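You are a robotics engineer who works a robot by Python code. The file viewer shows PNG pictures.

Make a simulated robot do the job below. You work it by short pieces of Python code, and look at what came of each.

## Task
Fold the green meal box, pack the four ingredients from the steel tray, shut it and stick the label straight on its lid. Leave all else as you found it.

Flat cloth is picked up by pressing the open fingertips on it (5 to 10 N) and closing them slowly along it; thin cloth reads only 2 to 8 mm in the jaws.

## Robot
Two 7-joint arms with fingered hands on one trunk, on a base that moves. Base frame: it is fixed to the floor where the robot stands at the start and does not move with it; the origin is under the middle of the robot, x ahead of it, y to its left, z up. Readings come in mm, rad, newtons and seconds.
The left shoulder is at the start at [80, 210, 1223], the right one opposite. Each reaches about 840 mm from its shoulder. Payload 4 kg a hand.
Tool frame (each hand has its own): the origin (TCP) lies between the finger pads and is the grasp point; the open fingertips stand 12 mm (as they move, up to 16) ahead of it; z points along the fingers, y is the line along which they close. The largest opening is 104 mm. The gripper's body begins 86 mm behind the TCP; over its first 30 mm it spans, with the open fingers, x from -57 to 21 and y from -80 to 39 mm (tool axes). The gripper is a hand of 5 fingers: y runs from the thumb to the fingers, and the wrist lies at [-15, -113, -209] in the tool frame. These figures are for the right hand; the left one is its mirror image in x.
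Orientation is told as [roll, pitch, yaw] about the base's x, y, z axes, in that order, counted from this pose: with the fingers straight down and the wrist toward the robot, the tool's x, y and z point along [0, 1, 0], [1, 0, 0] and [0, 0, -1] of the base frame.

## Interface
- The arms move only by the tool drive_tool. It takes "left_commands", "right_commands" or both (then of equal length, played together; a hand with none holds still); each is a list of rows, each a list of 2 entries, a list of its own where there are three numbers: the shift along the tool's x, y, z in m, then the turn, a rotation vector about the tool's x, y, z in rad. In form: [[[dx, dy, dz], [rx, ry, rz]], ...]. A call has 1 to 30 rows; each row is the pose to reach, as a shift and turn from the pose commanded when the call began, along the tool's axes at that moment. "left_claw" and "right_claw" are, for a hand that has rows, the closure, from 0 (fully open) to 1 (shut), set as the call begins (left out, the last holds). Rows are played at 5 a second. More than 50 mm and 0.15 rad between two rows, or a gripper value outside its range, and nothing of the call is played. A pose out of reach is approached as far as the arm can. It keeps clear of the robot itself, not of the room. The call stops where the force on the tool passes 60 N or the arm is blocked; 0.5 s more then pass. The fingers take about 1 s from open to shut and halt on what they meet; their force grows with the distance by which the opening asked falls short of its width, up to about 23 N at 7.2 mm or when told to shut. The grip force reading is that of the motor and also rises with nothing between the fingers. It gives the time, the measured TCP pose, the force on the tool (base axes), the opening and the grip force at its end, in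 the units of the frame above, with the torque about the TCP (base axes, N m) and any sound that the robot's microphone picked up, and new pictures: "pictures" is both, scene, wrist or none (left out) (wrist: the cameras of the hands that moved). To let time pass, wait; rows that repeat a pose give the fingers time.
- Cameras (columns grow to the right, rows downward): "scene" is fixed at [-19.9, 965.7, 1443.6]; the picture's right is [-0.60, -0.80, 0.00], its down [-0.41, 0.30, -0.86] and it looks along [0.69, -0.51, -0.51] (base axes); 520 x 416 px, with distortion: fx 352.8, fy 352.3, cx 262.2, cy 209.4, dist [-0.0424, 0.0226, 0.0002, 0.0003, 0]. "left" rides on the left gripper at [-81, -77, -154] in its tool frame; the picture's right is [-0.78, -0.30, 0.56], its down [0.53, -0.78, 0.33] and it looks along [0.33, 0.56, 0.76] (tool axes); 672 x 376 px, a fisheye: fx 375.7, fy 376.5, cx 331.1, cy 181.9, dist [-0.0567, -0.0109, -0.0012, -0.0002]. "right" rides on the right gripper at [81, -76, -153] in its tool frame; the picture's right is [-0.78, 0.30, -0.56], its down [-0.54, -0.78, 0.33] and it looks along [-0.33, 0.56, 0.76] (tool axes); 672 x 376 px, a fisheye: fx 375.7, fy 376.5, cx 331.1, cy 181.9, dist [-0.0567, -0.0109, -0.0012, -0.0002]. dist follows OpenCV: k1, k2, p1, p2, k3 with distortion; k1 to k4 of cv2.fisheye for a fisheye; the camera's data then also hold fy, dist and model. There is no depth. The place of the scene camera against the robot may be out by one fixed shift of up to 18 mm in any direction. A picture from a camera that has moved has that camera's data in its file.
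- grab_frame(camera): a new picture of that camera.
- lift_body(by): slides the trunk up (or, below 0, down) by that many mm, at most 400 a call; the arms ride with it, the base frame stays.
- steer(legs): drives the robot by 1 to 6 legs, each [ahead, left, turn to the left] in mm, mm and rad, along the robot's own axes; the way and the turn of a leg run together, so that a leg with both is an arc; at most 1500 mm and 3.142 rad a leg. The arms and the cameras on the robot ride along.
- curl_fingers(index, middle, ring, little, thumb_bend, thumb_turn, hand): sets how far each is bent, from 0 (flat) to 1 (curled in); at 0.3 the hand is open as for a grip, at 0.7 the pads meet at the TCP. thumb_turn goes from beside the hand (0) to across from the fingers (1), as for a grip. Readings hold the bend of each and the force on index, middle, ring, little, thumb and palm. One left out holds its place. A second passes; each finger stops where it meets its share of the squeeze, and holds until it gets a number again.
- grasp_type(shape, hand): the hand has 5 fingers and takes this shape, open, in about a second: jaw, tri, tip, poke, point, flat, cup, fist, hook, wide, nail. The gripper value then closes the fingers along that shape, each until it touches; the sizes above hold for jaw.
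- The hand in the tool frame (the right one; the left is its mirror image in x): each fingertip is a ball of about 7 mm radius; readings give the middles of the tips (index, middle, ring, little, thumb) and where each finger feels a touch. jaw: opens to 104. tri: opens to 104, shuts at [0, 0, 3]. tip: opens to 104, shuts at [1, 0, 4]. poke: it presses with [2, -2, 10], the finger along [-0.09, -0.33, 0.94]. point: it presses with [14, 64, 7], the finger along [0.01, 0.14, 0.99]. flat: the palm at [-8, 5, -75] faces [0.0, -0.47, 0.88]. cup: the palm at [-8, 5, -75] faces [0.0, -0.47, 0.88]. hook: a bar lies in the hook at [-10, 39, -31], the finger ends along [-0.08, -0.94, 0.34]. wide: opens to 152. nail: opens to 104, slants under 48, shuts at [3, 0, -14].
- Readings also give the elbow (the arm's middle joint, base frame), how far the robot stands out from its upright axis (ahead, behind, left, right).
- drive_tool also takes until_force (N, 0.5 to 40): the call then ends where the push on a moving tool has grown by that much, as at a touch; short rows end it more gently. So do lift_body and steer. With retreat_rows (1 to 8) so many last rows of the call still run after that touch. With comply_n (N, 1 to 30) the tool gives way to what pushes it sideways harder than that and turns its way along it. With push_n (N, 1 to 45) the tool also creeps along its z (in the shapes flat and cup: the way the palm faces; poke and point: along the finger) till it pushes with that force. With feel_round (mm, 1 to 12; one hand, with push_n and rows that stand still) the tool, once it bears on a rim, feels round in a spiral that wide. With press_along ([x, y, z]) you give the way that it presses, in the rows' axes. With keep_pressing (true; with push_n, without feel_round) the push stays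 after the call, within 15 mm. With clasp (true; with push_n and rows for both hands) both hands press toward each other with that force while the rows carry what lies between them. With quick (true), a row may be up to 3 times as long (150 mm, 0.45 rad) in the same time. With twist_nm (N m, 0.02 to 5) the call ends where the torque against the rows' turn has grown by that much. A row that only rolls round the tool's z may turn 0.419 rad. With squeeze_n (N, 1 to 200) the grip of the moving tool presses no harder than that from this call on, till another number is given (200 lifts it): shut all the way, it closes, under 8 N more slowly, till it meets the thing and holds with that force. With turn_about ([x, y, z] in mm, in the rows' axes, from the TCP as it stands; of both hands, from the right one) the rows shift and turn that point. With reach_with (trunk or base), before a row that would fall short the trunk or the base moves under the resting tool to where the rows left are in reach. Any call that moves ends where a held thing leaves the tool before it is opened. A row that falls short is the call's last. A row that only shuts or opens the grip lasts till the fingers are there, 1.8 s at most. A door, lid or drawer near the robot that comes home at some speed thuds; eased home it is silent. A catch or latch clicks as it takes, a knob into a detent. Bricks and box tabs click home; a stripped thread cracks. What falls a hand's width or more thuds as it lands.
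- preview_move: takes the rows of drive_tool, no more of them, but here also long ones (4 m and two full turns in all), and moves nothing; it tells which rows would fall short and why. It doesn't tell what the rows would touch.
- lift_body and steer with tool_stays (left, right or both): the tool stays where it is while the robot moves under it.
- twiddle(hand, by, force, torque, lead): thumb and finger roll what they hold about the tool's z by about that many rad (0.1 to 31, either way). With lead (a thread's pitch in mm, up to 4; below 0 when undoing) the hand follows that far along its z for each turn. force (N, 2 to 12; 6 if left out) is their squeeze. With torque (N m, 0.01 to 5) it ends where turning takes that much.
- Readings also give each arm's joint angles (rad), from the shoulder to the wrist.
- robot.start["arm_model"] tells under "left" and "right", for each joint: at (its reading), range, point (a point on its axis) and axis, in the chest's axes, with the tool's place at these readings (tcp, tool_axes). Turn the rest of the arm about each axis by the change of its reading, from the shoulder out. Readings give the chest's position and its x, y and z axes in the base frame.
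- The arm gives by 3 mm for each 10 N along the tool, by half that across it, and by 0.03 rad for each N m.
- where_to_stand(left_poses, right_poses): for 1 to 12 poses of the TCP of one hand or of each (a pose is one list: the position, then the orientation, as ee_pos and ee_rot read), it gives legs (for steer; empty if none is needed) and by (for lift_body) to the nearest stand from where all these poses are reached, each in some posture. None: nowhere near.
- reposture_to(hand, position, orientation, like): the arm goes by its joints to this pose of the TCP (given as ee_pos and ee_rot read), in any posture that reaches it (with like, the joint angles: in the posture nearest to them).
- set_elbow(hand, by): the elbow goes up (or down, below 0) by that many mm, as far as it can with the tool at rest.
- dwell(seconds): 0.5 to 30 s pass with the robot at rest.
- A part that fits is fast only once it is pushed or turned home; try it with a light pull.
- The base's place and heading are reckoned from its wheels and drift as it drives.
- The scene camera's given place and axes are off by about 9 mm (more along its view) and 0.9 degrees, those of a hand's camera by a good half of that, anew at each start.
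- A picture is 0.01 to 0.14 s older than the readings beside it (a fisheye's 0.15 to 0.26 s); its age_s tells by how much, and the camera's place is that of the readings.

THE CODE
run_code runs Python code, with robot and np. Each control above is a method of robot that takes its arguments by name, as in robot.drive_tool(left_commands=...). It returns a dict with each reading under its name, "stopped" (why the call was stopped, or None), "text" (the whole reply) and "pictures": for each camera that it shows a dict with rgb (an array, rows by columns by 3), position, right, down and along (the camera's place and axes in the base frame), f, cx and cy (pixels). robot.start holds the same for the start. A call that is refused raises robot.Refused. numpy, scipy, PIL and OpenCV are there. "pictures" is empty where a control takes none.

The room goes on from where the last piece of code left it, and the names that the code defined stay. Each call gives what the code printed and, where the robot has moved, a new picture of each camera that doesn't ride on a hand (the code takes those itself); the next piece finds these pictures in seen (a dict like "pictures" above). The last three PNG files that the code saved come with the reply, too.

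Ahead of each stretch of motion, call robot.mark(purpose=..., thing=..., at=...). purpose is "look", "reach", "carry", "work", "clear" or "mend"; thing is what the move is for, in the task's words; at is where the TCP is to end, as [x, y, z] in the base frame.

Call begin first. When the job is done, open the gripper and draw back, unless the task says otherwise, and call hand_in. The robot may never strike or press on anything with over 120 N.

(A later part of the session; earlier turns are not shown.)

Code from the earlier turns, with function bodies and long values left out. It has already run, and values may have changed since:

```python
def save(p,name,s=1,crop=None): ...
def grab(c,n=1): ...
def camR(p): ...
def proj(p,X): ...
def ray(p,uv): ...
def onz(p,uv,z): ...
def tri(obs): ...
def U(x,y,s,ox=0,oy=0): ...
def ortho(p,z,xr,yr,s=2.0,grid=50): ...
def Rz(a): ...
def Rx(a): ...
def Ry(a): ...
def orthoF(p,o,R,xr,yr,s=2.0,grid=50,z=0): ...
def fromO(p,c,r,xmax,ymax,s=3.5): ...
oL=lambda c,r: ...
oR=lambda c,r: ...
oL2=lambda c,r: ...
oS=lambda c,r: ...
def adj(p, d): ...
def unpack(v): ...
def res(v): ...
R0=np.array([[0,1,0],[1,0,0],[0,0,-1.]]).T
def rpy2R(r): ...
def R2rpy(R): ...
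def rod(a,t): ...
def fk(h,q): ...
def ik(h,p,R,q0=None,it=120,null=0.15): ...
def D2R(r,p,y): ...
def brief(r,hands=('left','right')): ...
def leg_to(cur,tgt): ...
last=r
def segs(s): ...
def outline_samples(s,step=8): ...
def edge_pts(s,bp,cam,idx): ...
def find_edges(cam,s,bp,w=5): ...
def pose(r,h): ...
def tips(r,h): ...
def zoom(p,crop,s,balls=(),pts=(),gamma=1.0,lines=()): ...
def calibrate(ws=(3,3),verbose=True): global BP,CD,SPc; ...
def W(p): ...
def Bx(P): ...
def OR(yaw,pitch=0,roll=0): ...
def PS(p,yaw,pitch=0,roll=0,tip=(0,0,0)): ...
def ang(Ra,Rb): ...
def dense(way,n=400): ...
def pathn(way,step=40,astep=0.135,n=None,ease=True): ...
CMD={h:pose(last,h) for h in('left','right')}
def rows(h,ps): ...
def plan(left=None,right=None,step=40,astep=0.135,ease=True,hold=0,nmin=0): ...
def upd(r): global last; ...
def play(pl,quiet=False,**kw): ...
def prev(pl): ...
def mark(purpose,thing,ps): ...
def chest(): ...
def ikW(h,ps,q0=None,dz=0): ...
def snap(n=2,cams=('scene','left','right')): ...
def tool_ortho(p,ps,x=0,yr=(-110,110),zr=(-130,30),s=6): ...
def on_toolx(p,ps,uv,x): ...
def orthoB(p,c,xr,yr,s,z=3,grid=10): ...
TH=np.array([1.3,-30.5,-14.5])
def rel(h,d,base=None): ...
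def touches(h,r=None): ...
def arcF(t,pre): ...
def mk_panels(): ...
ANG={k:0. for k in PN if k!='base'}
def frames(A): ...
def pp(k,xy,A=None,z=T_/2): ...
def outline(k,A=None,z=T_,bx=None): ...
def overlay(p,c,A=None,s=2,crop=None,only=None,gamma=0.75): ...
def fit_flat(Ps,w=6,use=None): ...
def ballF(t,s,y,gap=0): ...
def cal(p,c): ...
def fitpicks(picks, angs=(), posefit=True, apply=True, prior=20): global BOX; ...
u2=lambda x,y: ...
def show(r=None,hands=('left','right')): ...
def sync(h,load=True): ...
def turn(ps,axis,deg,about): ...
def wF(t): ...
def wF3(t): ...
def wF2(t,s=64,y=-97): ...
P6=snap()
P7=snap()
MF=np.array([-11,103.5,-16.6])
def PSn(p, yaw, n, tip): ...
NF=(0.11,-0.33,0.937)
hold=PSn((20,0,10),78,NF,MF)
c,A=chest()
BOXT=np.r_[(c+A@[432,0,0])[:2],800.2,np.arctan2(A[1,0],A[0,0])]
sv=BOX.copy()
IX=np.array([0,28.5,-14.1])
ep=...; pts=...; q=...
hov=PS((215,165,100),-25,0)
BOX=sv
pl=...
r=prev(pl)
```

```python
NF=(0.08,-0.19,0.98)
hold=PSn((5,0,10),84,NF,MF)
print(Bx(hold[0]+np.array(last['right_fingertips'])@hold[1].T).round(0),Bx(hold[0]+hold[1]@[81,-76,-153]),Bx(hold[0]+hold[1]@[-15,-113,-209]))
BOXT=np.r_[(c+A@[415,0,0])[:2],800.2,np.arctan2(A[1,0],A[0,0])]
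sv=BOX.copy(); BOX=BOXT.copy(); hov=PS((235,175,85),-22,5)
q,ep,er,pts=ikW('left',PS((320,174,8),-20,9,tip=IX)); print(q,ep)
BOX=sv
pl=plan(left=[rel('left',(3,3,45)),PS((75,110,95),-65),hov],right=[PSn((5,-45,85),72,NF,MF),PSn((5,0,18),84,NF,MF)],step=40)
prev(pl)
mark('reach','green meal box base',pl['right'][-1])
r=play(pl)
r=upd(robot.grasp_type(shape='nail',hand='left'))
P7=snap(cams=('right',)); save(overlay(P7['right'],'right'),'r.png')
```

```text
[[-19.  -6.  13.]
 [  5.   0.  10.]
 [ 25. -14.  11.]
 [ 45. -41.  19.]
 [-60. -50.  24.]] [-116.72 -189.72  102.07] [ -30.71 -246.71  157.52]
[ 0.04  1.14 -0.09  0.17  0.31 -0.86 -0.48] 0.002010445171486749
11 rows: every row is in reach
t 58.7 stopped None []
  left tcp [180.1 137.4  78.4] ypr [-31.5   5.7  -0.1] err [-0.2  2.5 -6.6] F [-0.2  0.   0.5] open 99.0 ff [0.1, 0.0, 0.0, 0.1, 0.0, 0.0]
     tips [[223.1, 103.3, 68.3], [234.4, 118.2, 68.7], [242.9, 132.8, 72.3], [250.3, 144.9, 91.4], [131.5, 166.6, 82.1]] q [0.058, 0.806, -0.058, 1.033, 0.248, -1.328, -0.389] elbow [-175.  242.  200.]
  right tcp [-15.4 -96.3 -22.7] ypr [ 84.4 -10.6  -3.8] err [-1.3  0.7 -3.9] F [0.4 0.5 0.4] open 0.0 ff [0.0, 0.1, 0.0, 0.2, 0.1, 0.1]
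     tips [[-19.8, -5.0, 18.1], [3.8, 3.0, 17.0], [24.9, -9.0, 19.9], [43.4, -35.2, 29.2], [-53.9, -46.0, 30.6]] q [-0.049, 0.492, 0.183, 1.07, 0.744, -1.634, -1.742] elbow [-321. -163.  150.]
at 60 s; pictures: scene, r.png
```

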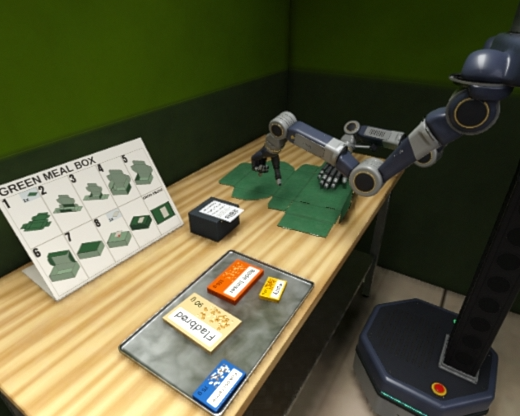

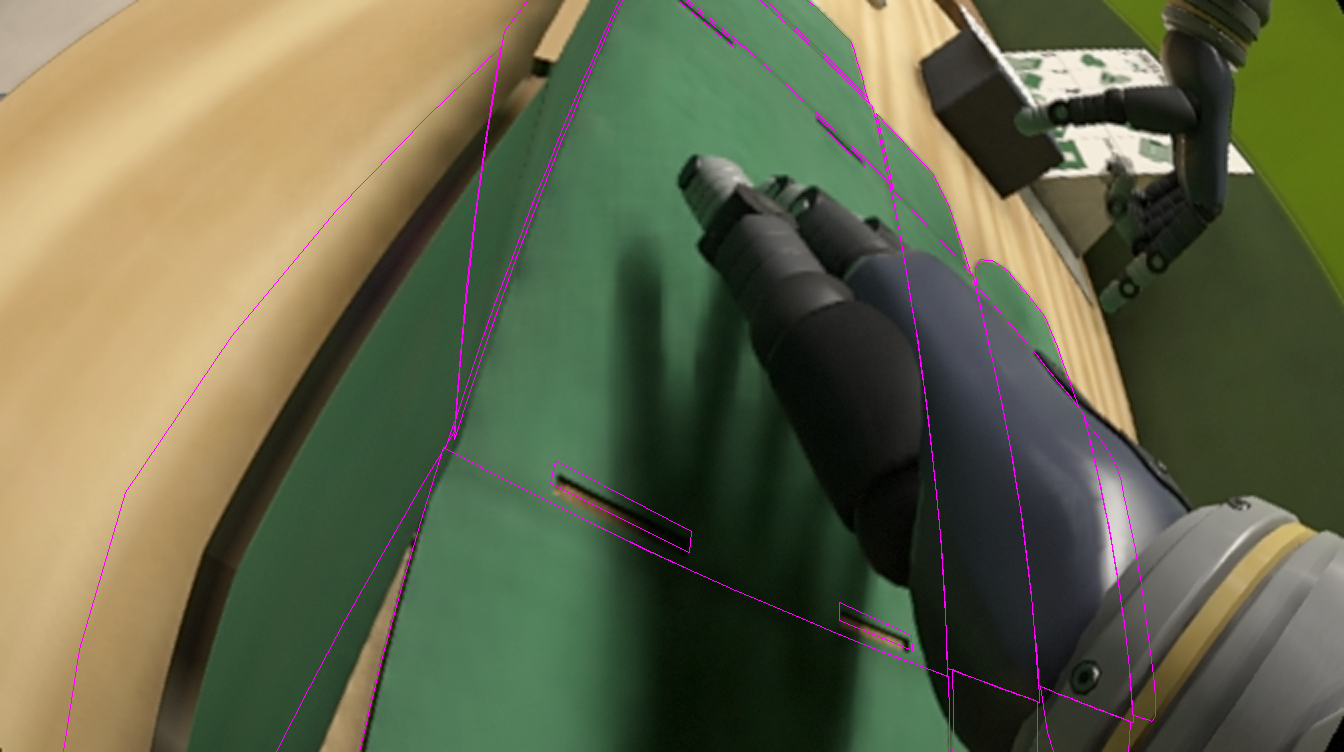

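```python
sync('left',False); sync('right',False)
def toolvec(h,v): return (CMD[h][1].T@Rz(BOX[3])@np.array(v,float)).tolist()
mark('work','green meal box base',rel('right',(0,0,-8)))
try:
    r=play({'right':[rel('right',(0,0,-4)),rel('right',(0,0,-7))]+[rel('right',(0,0,-8))]*3},push_n=12,press_along=toolvec('right',(0,0,-1)),keep_pressing=True)
except robot.Refused as e: print('refused',e)
```

```text
t 61.1 stopped None []
  right tcp [-14.2 -97.  -39.5] ypr [ 84.3 -12.4  -4.4] err [-0.2 -0.3  2.9] F [-0.7 -0.2  9.7] open 0.0 ff [2.5, 5.7, 0.5, 0.1, 0.1, 0.0]
     tips [[-19.2, -6.1, 7.0], [5.1, 3.2, 6.3], [24.6, -10.8, 7.7], [44.2, -37.7, 14.9], [-53.2, -48.2, 14.9]] q [-0.035, 0.494, 0.192, 0.998, 0.768, -1.597, -1.805] elbow [-322. -165.  151.]
     mean F [-0.57 -2.43  7.67]
   touches right [(0, [-19.2, -5.3, 2.1], 'off', [0.1, 0.9, -4.8]), (1, [4.9, 2.9, 1.9], 'off', [-0.2, -0.3, -4.4]), (2, [25.3, -9.9, 2.0], 'off', [0.7, 1.0, -5.7])]
at 61 s; pictures: scene
```

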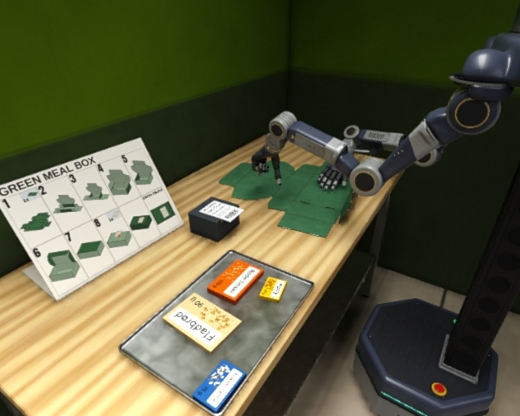

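```python
def carry(ps,b0,b1,f):
    b_=b0+(b1-b0)*f; Rr_=Rz(b_[3]-b0[3]); return (b_[:3]+Rr_@(ps[0]-b0[:3]),Rr_@ps[1])
fs=[0.04,0.14,0.28,0.43,0.58,0.73,0.86,0.96,1,1]
pl={'right':[carry(CMD['right'],BOX,BOXT,f) for f in fs]}
mark('work','green meal box',pl['right'][-1])
r=play(pl,push_n=11,press_along=toolvec('right',(0,0,-1)),keep_pressing=True)
BOX=BOXT.copy()
P8=snap()
for cs in (['scene'],['left'],['right']):
    try: bp=fit_flat({c:P8[c] for c in cs},w=7,use=range(4,16))
    except Exception as e: print(cs,e)
save(overlay(P8['left'],'left'),'l.png'); save(overlay(P8['scene'],'scene',s=6,crop=(210,80,430,260)),'s.png')
```

```text
t 63.6 stopped None []
  right tcp [-106.5  -91.9  -36.2] ypr [ 74.3 -12.9  -4.1] err [ 0.3 -0.4  3.6] F [ 3.2 -0.3 12.5] open 96.2 ff [4.5, 7.7, 0.0, 0.0, 0.1, 0.0]
     tips [[-96.0, -2.8, 7.3], [-69.6, 0.9, 7.4], [-53.2, -15.3, 11.6], [-38.7, -43.4, 19.3], [-136.4, -37.7, 18.8]] q [-0.063, 0.094, 0.225, 1.484, 0.85, -1.555, -1.642] elbow [-437. -147.  124.]
   touches right [(0, [-95.0, -2.7, 3.6], 'off', [0.9, 0.1, -3.8]), (1, [-71.0, 1.6, 4.0], 'off', [-1.3, 0.6, -3.3])]
{'scene': 89} rms 0.33 shift [10.37  0.57  3.  ] turn 8.02
numpy/_core/fromnumeric.py:3860: RuntimeWarning: Mean of empty slice.
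  return _methods._mean(a, axis=axis, dtype=dtype,
numpy/_core/_methods.py:144: RuntimeWarning: invalid value encountered in scalar divide
  ret = ret.dtype.type(ret / rcount)
{'left': 0} rms nan shift [17.31 -1.59  3.  ] turn 7.97
{'right': 39} rms 0.34 shift [7.15 3.43 3.  ] turn 7.32
at 64 s; pictures: scene, l.png, s.png
```

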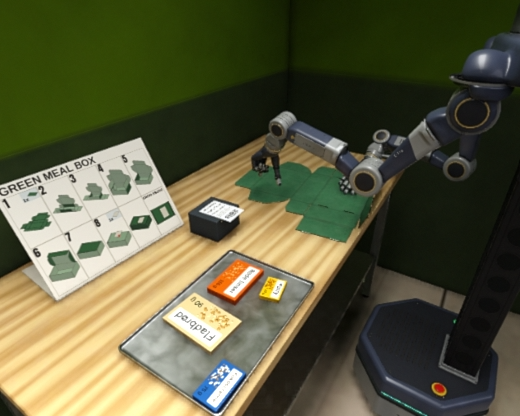

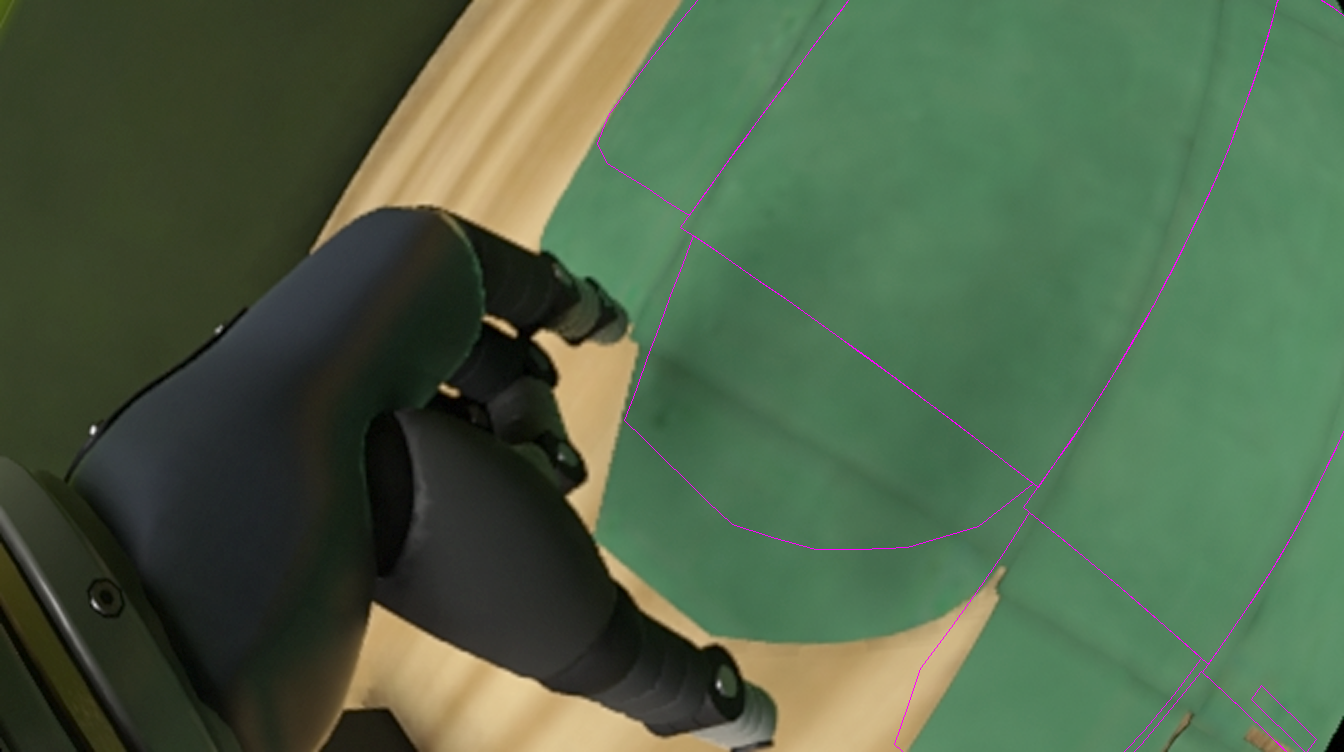

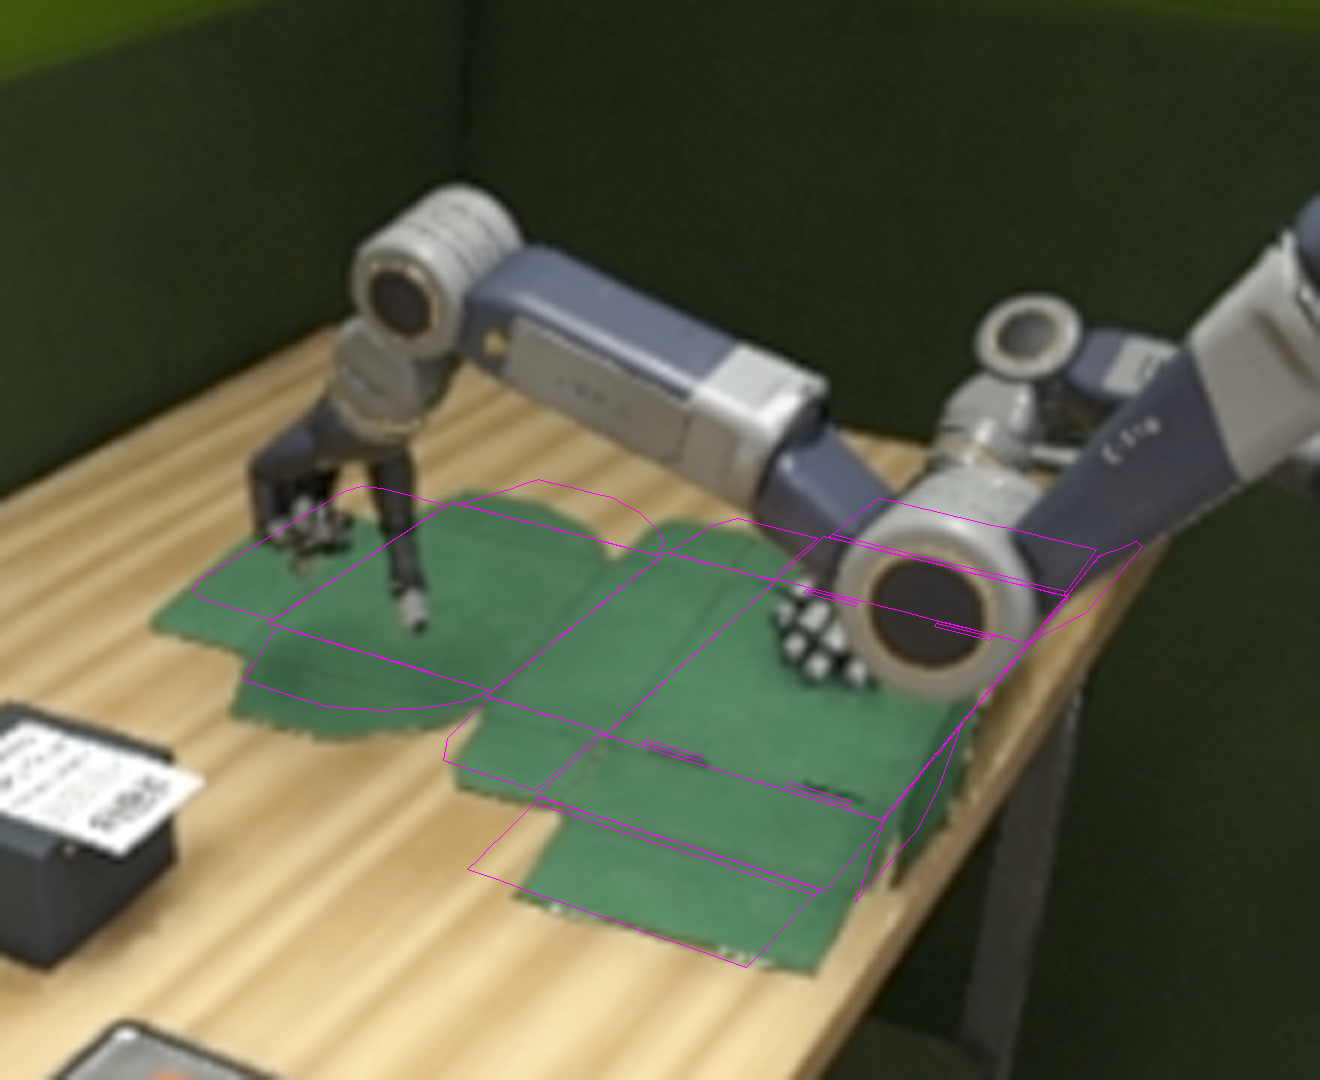

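```python
bp=fit_flat({'scene':P8['scene']},w=7,use=range(4,16)); BOX[[0,1,3]]=bp[[0,1,3]]
for c in('left','right'): fit_flat({c:P8[c]},w=7,use=range(4,16))
bp=fit_flat({c:P8[c] for c in('left','right')},w=6,use=range(4,16)); BOX[[0,1,3]]=bp[[0,1,3]]
mark('work','green meal box base',CMD['right'])
r=play({'right':[rel('right',(0.8,0,0))]*3},push_n=17,press_along=toolvec('right',(0,0,-1)),keep_pressing=True)
sync('left',False)
pl=plan(left=[PS((322,178,45),-24,9,tip=IX),PS((325,177,18),-22,9,tip=IX)],step=25)
prev(pl)
mark('reach','green meal box lid',pl['left'][-1])
r=play(pl,left_claw=0.58); print(r['left_fingertips'],r['chest position'])
P8=snap(cams=('left',)); fit_flat({'left':P8['left']},w=6,use=range(4,16))
save(overlay(P8['left'],'left'),'l.png')
```

```text
{'scene': 89} rms 0.33 shift [10.37  0.57  3.  ] turn 8.02
{'left': 30} rms 0.57 shift [-2.92  5.62  3.  ] turn -0.9
{'right': 39} rms 0.24 shift [-2.72  3.24  3.  ] turn -0.68
{'left': 30, 'right': 39} rms 0.52 shift [-2.81  5.18  3.  ] turn -0.82
t 64.7 stopped None []
  right tcp [-30.7 -98.6 -37.6] ypr [ 76.6 -13.3  -4.1] err [ 0.2 -0.4  3.9] F [ 2.6 -0.  13.6] open 0.0 ff [5.0, 8.8, 0.1, 0.1, 0.1, 0.0]
     tips [[-23.6, -9.4, 8.0], [1.9, -4.4, 7.4], [19.5, -20.3, 10.8], [35.1, -47.8, 18.4], [-62.7, -46.0, 17.7]] q [-0.059, 0.096, 0.227, 1.471, 0.86, -1.553, -1.656] elbow [-356. -169.  120.]
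     mean F [ 2.97 -0.98 13.73]
   touches right [(0, [-22.7, -9.0, 4.0], 'off', [0.9, 0.4, -4.0]), (1, [1.0, -3.6, 1.7], 'off', [-0.9, 0.7, -5.6])]
6 rows: every row is in reach
t 66.4 stopped None []
  left tcp [296.8 188.8   9.1] ypr [-22.1   9.2   0. ] err [-0.1  0.4  0.6] F [-1.2 -0.3 -1.2] open 44.2 ff [0.0, 0.1, 0.1, 0.0, 0.1, 0.0]
     tips [[324.8, 176.2, 17.7], [304.3, 195.7, 56.6], [308.5, 211.6, 65.1], [313.6, 221.7, 71.6], [270.6, 198.6, 29.0]] q [0.108, 1.0, -0.037, 0.478, 0.22, -1.026, -0.412] elbow [-73. 244. 246.]
[[-1.1, 29.0, -13.4], [9.2, -3.3, -47.6], [25.5, -6.7, -55.6], [36.8, -6.9, -62.2], [-0.8, -30.8, -15.2]] [294.1, -119.9, 1222.6]
{'left': 14} rms 1.64 shift [ 3.34 -7.65  3.  ] turn 1.22
at 66 s; pictures: scene, l.png
```

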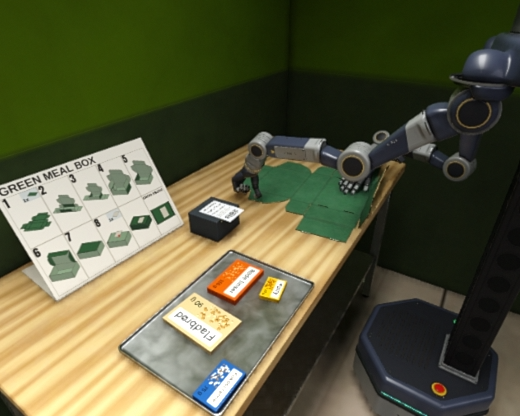

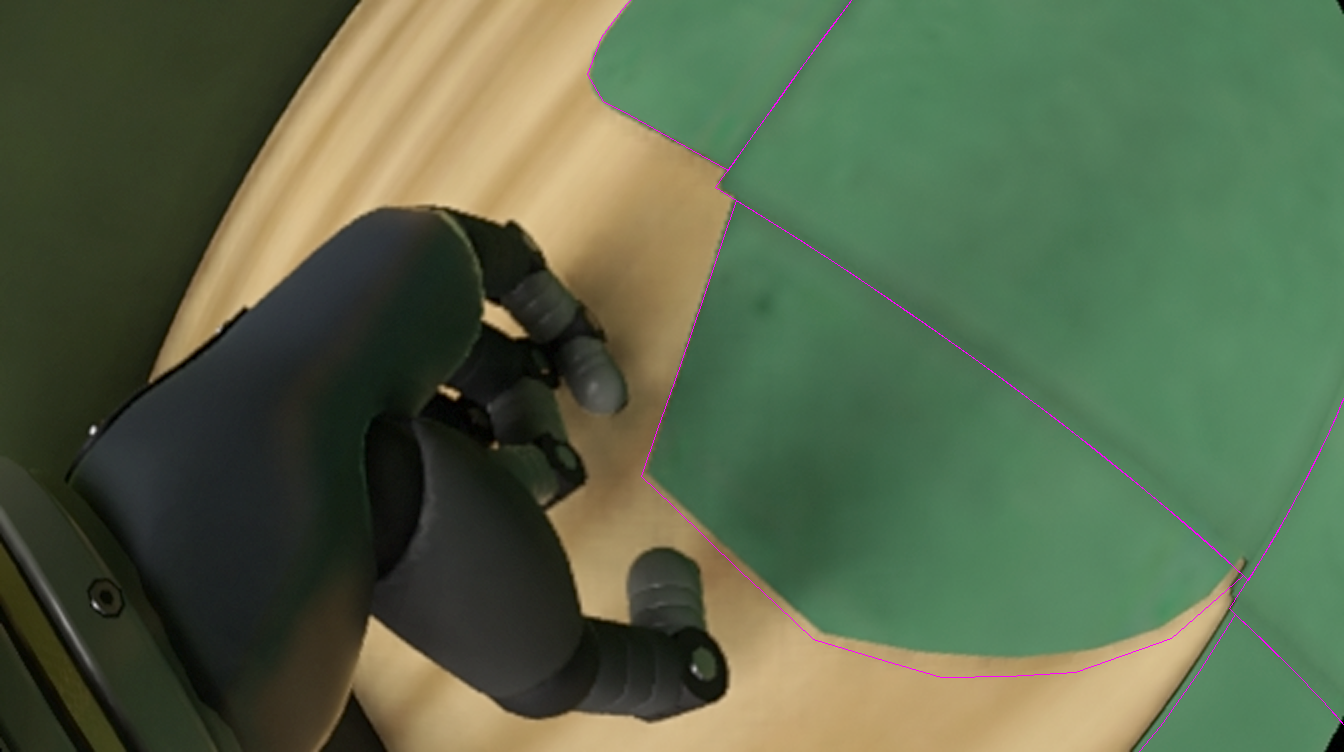

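```python
pl={'left':[rel('left',(-1.5,-1,-5)),rel('left',(-2,-1.5,-9.5)),rel('left',(-2,-1.5,-11.8))]}
mark('reach','green meal box lid',pl['left'][-1])
r=play(pl); show(r,['right'])
```

```text
t 67.5 stopped None []
  left tcp [294.4 188.   -2.1] ypr [-22.1   9.2  -0.1] err [-0.4  1.2  1.2] F [ 0.7  0.5 -0.6] open 44.2 ff [0.3, 0.0, 0.0, 0.0, 0.0, 0.1]
     tips [[322.5, 175.4, 6.5], [301.9, 195.0, 45.4], [306.2, 210.8, 53.8], [311.2, 221.0, 60.4], [268.2, 197.9, 17.8]] q [0.103, 0.986, -0.035, 0.461, 0.222, -0.995, -0.415] elbow [-76. 242. 240.]
   touches left [(0, [316.6, 173.8, 0.8], 'off', [-5.9, -1.6, -5.7])]
t 67.5 stopped None []
  right tcp [-30.  -96.3 -38.7] ypr [ 76.7 -13.9  -4.4] err [0.8 1.9 2.8] F [ 2.4  0.4 17. ] open 96.2 ff [6.0, 11.0, 0.0, 0.0, 0.0, 0.0]
     tips [[-23.3, -7.9, 6.9], [1.3, -3.3, 6.8], [20.6, -17.1, 11.0], [35.2, -45.8, 18.2], [-62.5, -44.2, 16.8]] q [-0.058, 0.098, 0.229, 1.464, 0.871, -1.552, -1.667] elbow [-356. -169.  120.]
   touches right [(0, [-22.6, -7.5, 2.7], 'off', [0.6, 0.4, -4.3]), (1, [2.8, -3.6, 2.2], 'off', [1.5, -0.3, -4.6])]
at 67 s; pictures: scene
```

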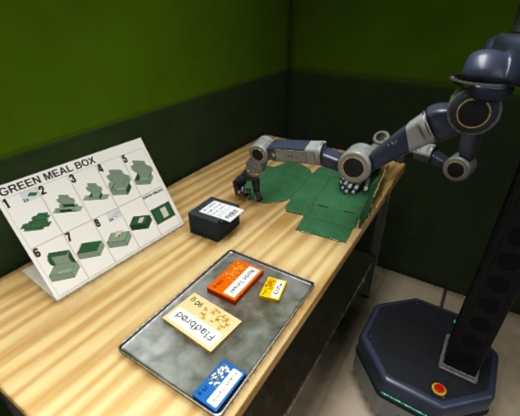

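```python
nd=np.array([-0.93,-0.37,0]); ez=np.array([0,0,1.])
pl={'left':[rel('left',nd*2-ez*1.2),rel('left',nd*5-ez*1.3),rel('left',nd*7.5-ez*1.0),rel('left',nd*8.5+ez*0.5),rel('left',nd*8.8+ez*3),rel('left',nd*9+ez*6.5)]}
mark('work','green meal box lid',pl['left'][-1])
r=play(pl); show(r,['right'])
P8=snap(cams=('left',)); save(overlay(P8['left'],'left',s=3,crop=(200,0,672,376)),'l.png')
```

```text
t 69.1 stopped None []
  left tcp [287.7 185.5   5.3] ypr [-21.7   8.9  -0.1] err [1.2 1.9 2.1] F [6.7 3.6 0.6] open 46.8 ff [7.2, 0.0, 0.0, 0.0, 0.0, 0.0]
     tips [[318.3, 172.7, 12.9], [294.9, 192.6, 52.8], [298.9, 208.5, 61.2], [303.9, 218.7, 67.8], [261.3, 195.1, 25.1]] q [0.101, 0.935, -0.04, 0.576, 0.209, -1.047, -0.384] elbow [-85. 240. 227.]
   touches left [(0, [313.9, 171.1, 5.7], 'off', [-4.3, -1.6, -7.2])]
t 69.1 stopped None []
  right tcp [-29.9 -96.2 -38.5] ypr [ 77.  -14.   -4.5] err [0.9 2.  3. ] F [ 0.3 -1.6 18.2] open 96.2 ff [4.7, 12.9, 0.1, 0.0, 0.1, 0.1]
     tips [[-23.7, -7.9, 7.3], [0.6, -2.7, 6.8], [20.1, -16.8, 11.5], [34.9, -45.5, 18.6], [-62.9, -44.3, 17.0]] q [-0.056, 0.096, 0.23, 1.464, 0.873, -1.555, -1.672] elbow [-356. -169.  120.]
   touches right [(0, [-24.9, -7.5, 3.0], 'off', [-1.2, 0.4, -4.3]), (1, [1.2, -2.6, 2.3], 'off', [0.7, 0.1, -4.5])]
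at 69 s; pictures: scene, l.png
```

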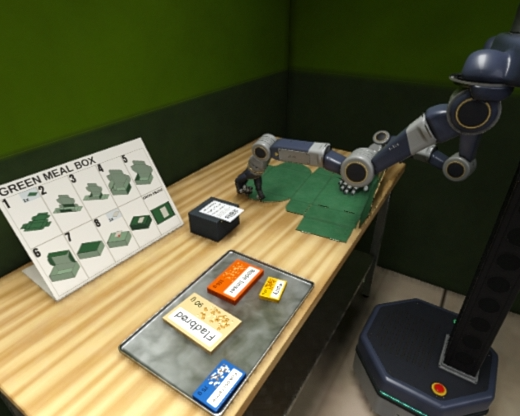

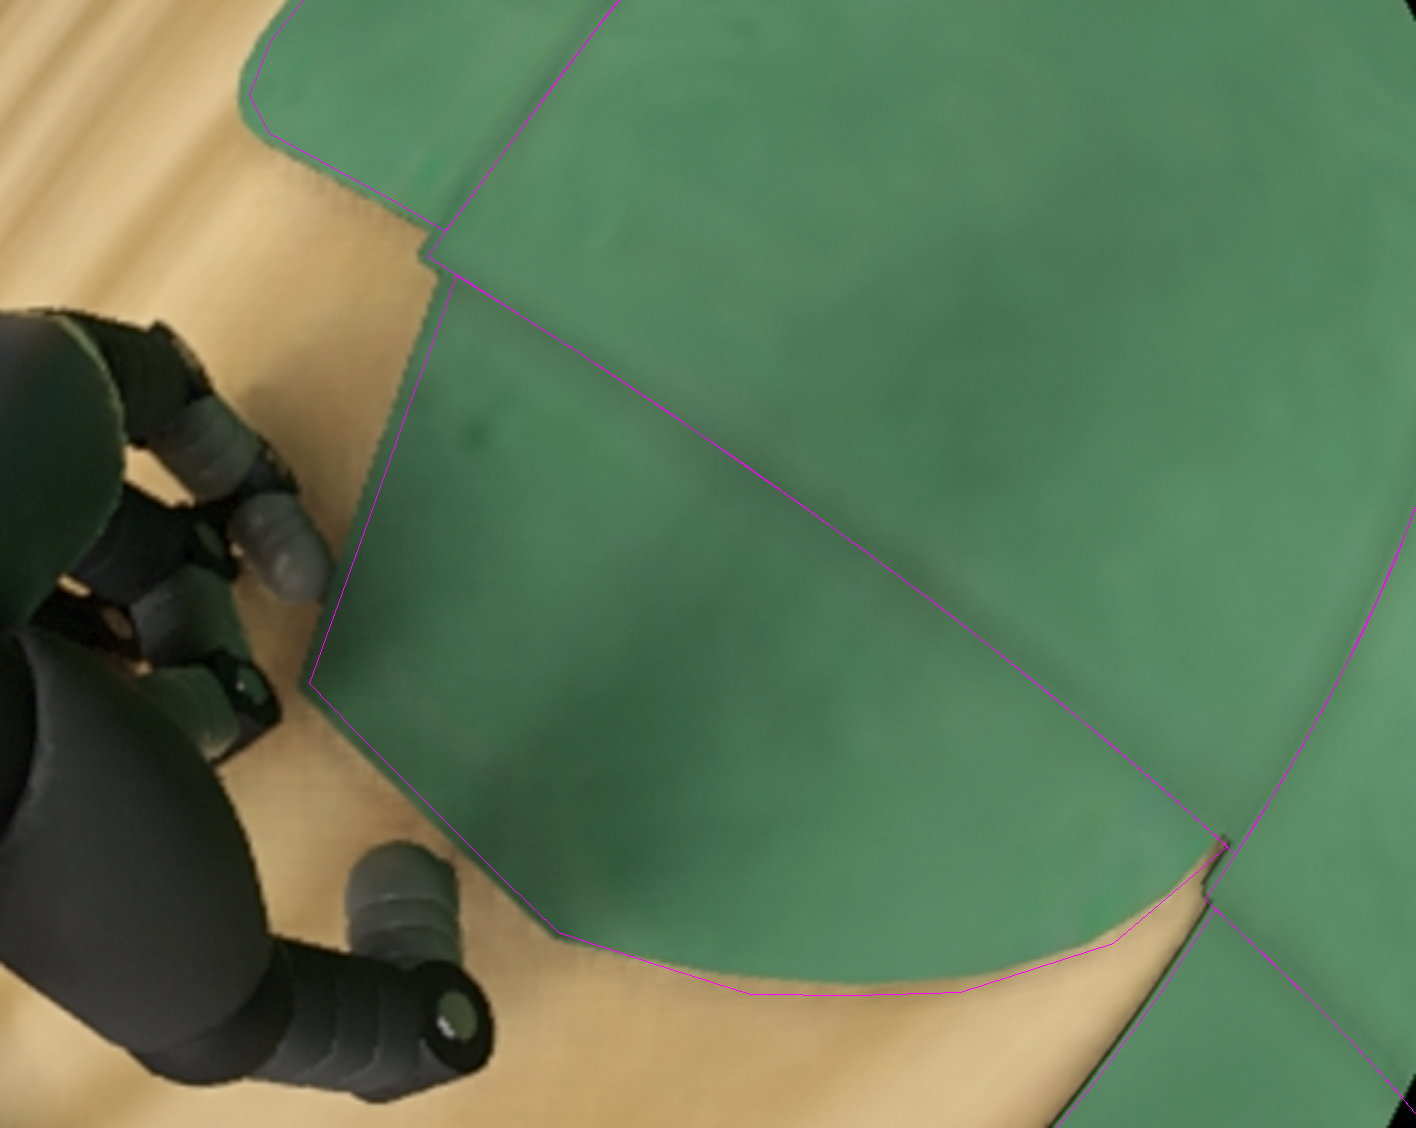

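```python
baseL=CMD['left']; tb0=np.radians(1.0)
def arcB(t,pre,dy=0,base=None):
    t=np.radians(t); return rel('left',((227-pre)*np.cos(t)-227*np.cos(tb0),dy,(227-pre)*np.sin(t)-227*np.sin(tb0)),baseL)
pl={'left':[arcB(2,-0.3),arcB(4,-0.6),arcB(6.5,-0.6),arcB(9.5,-0.3),arcB(12,0)]}
mark('work','green meal box lid',pl['left'][-1])
r=play(pl); show(r,['right'])
P8=snap(); A={**ANG,'back':9,'lid':4,'dustL':2}
save(overlay(P8['left'],'left',A,s=2),'l.png'); save(overlay(P8['right'],'right',A,s=3,crop=(300,0,672,376)),'r.png'); save(overlay(P8['scene'],'scene',A,s=6,crop=(210,80,430,260)),'s.png')
```

```text
t 70.6 stopped None []
  left tcp [281.4 184.6  47.9] ypr [-21.8   8.9  -0.1] err [-0.2  1.1  1.4] F [ 6.6  1.6 -0.2] open 43.9 ff [5.8, 0.0, 0.1, 0.0, 0.0, 0.0]
     tips [[309.8, 171.7, 56.6], [288.6, 191.7, 95.4], [292.7, 207.6, 103.8], [297.6, 217.8, 110.4], [255.0, 194.3, 67.7]] q [0.106, 0.925, -0.044, 0.74, 0.199, -1.197, -0.354] elbow [-88. 244. 224.]
   touches left [(0, [304.8, 170.6, 51.4], 'off', [-5.0, -1.1, -5.2])]
t 70.6 stopped None []
  right tcp [-32.5 -96.9 -39.4] ypr [ 77.5 -14.1  -4.5] err [-1.7  1.3  2.1] F [-1.6 -0.9 17.5] open 96.2 ff [5.1, 12.5, 0.0, 0.1, 0.0, 0.1]
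     tips [[-27.0, -8.6, 6.5], [-3.2, -2.5, 6.6], [16.9, -17.2, 10.8], [31.9, -45.8, 17.9], [-65.9, -45.3, 16.1]] q [-0.056, 0.096, 0.229, 1.463, 0.874, -1.56, -1.681] elbow [-356. -169.  120.]
   touches right [(0, [-26.4, -8.4, 2.0], 'off', [0.6, 0.2, -4.5]), (1, [-2.2, -3.5, 2.7], 'off', [1.1, -1.1, -3.8])]
at 71 s; pictures: scene, l.png, r.png, s.png
```

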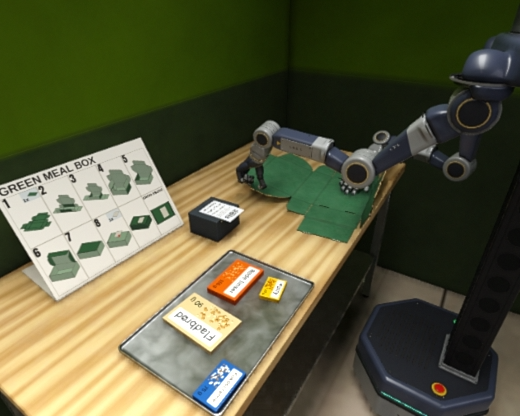

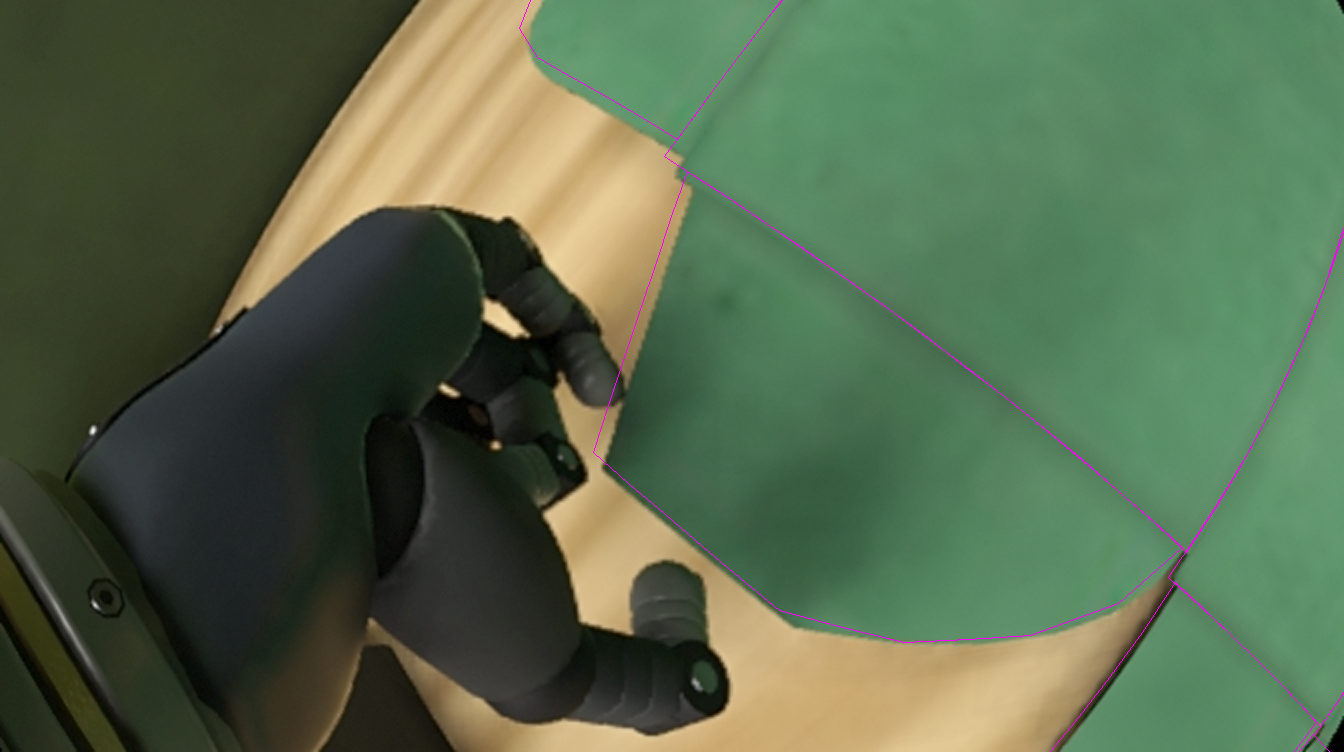

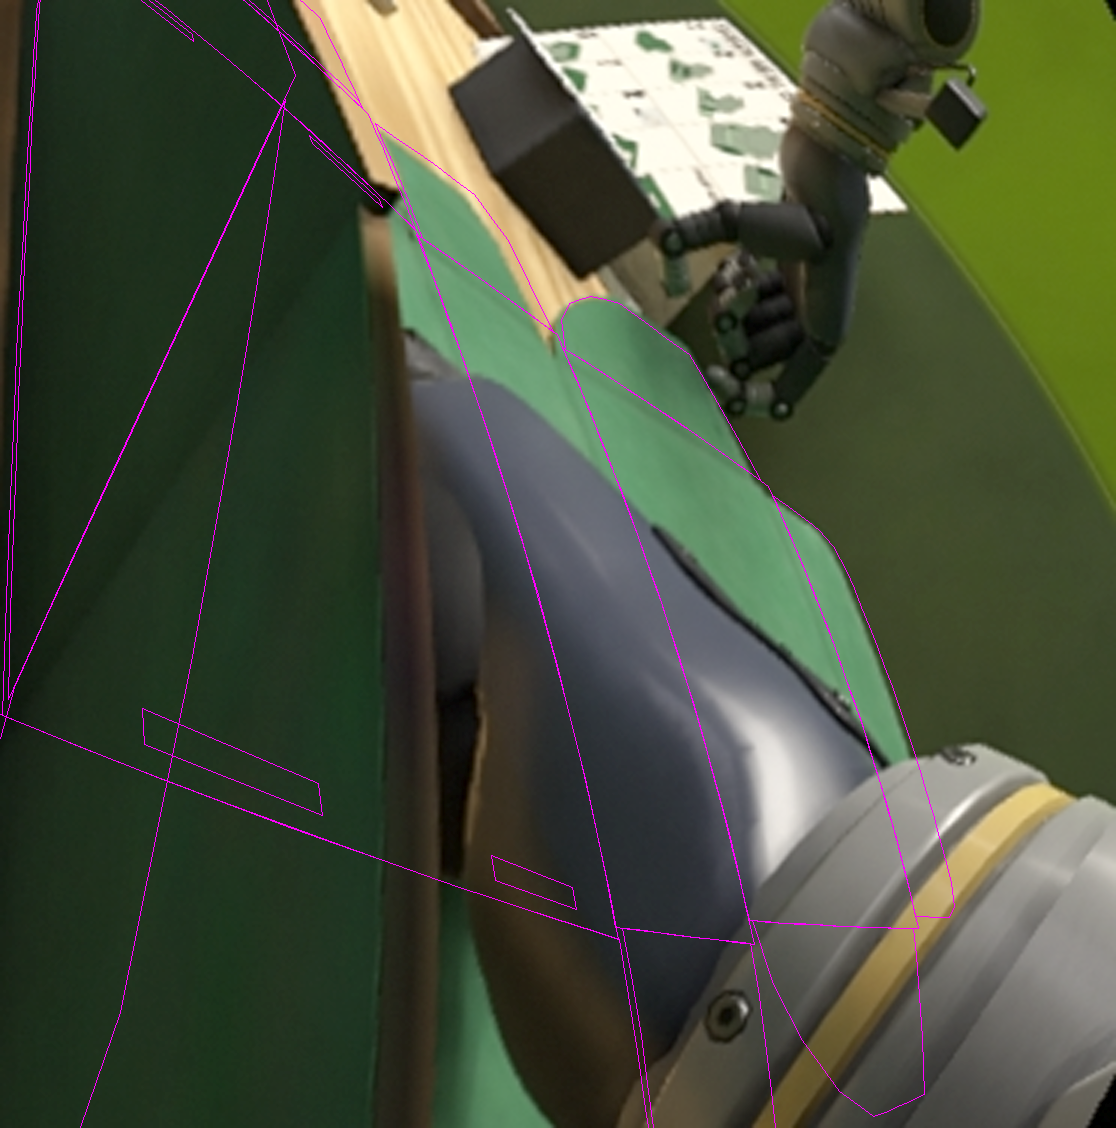

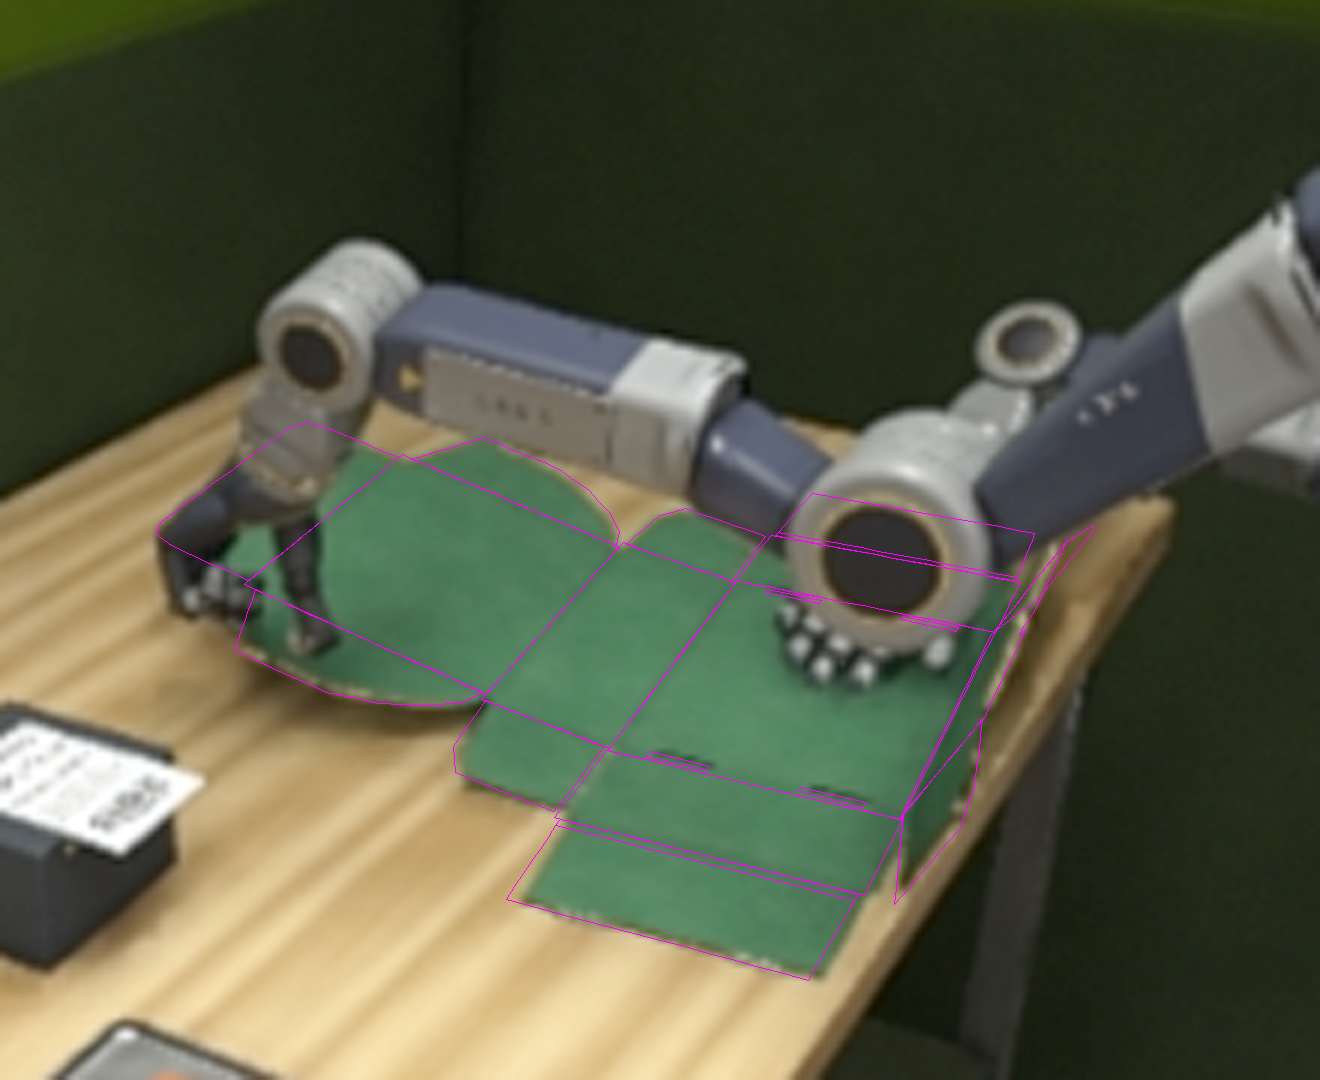

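```python
def FRT(h,t,sgn=1):
    f=np.array(last[h+'_force'])@Rz(BOX[3]); t=np.radians(t); print('   radial',round(f[0]*np.cos(t)*sgn+f[2]*np.sin(t),1),'tangential',round(f[0]*np.sin(t)*sgn-f[2]*np.cos(t),1))
pl={'left':[arcB(15,0),arcB(20,-0.2),arcB(26,-0.4),arcB(32,-0.5),arcB(38,-0.5),arcB(44,-0.5),arcB(48,-0.5),arcB(50,-0.5)]}
prev(pl)
mark('work','green meal box lid',pl['left'][-1])
r=play(pl); FRT('left',51); show(r,['right'])
P8=snap(); A={**ANG,'back':46,'lid':8,'dustL':4}
save(overlay(P8['left'],'left',A,s=2),'l.png'); save(overlay(P8['scene'],'scene',A,s=6,crop=(210,60,430,260)),'s.png')
```

```text
8 rows: every row is in reach
t 72.8 stopped None []
  left tcp [204.1 184.2 176.8] ypr [-22.1   8.9  -0. ] err [-1.6  0.7  3.3] F [-0.3 -0.6 -0.3] open 43.9 ff [0.0, 0.0, 0.0, 0.0, 0.0, 0.0]
     tips [[232.5, 171.2, 185.5], [211.4, 191.2, 224.3], [215.6, 207.1, 232.8], [220.6, 217.2, 239.3], [177.8, 194.0, 196.6]] q [0.112, 0.862, -0.047, 1.323, 0.192, -1.714, -0.258] elbow [-99. 245. 210.]
   radial -0.4 tangential -0.0
t 72.8 stopped None []
  right tcp [-32.6 -96.9 -39.4] ypr [ 77.5 -14.1  -4.5] err [-1.8  1.3  2.1] F [-1.4 -0.7 17.6] open 96.2 ff [5.2, 12.1, 0.0, 0.0, 0.0, 0.0]
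     tips [[-27.1, -8.6, 6.5], [-2.5, -3.7, 6.3], [16.8, -17.3, 10.8], [31.8, -45.9, 17.9], [-66.0, -45.4, 16.1]] q [-0.056, 0.098, 0.229, 1.461, 0.873, -1.56, -1.681] elbow [-356. -169.  120.]
   touches right [(0, [-26.5, -8.3, 1.7], 'off', [0.7, 0.3, -4.8]), (1, [-2.9, -3.2, 1.6], 'off', [-0.4, 0.5, -4.7])]
at 73 s; pictures: scene, l.png, s.png
```

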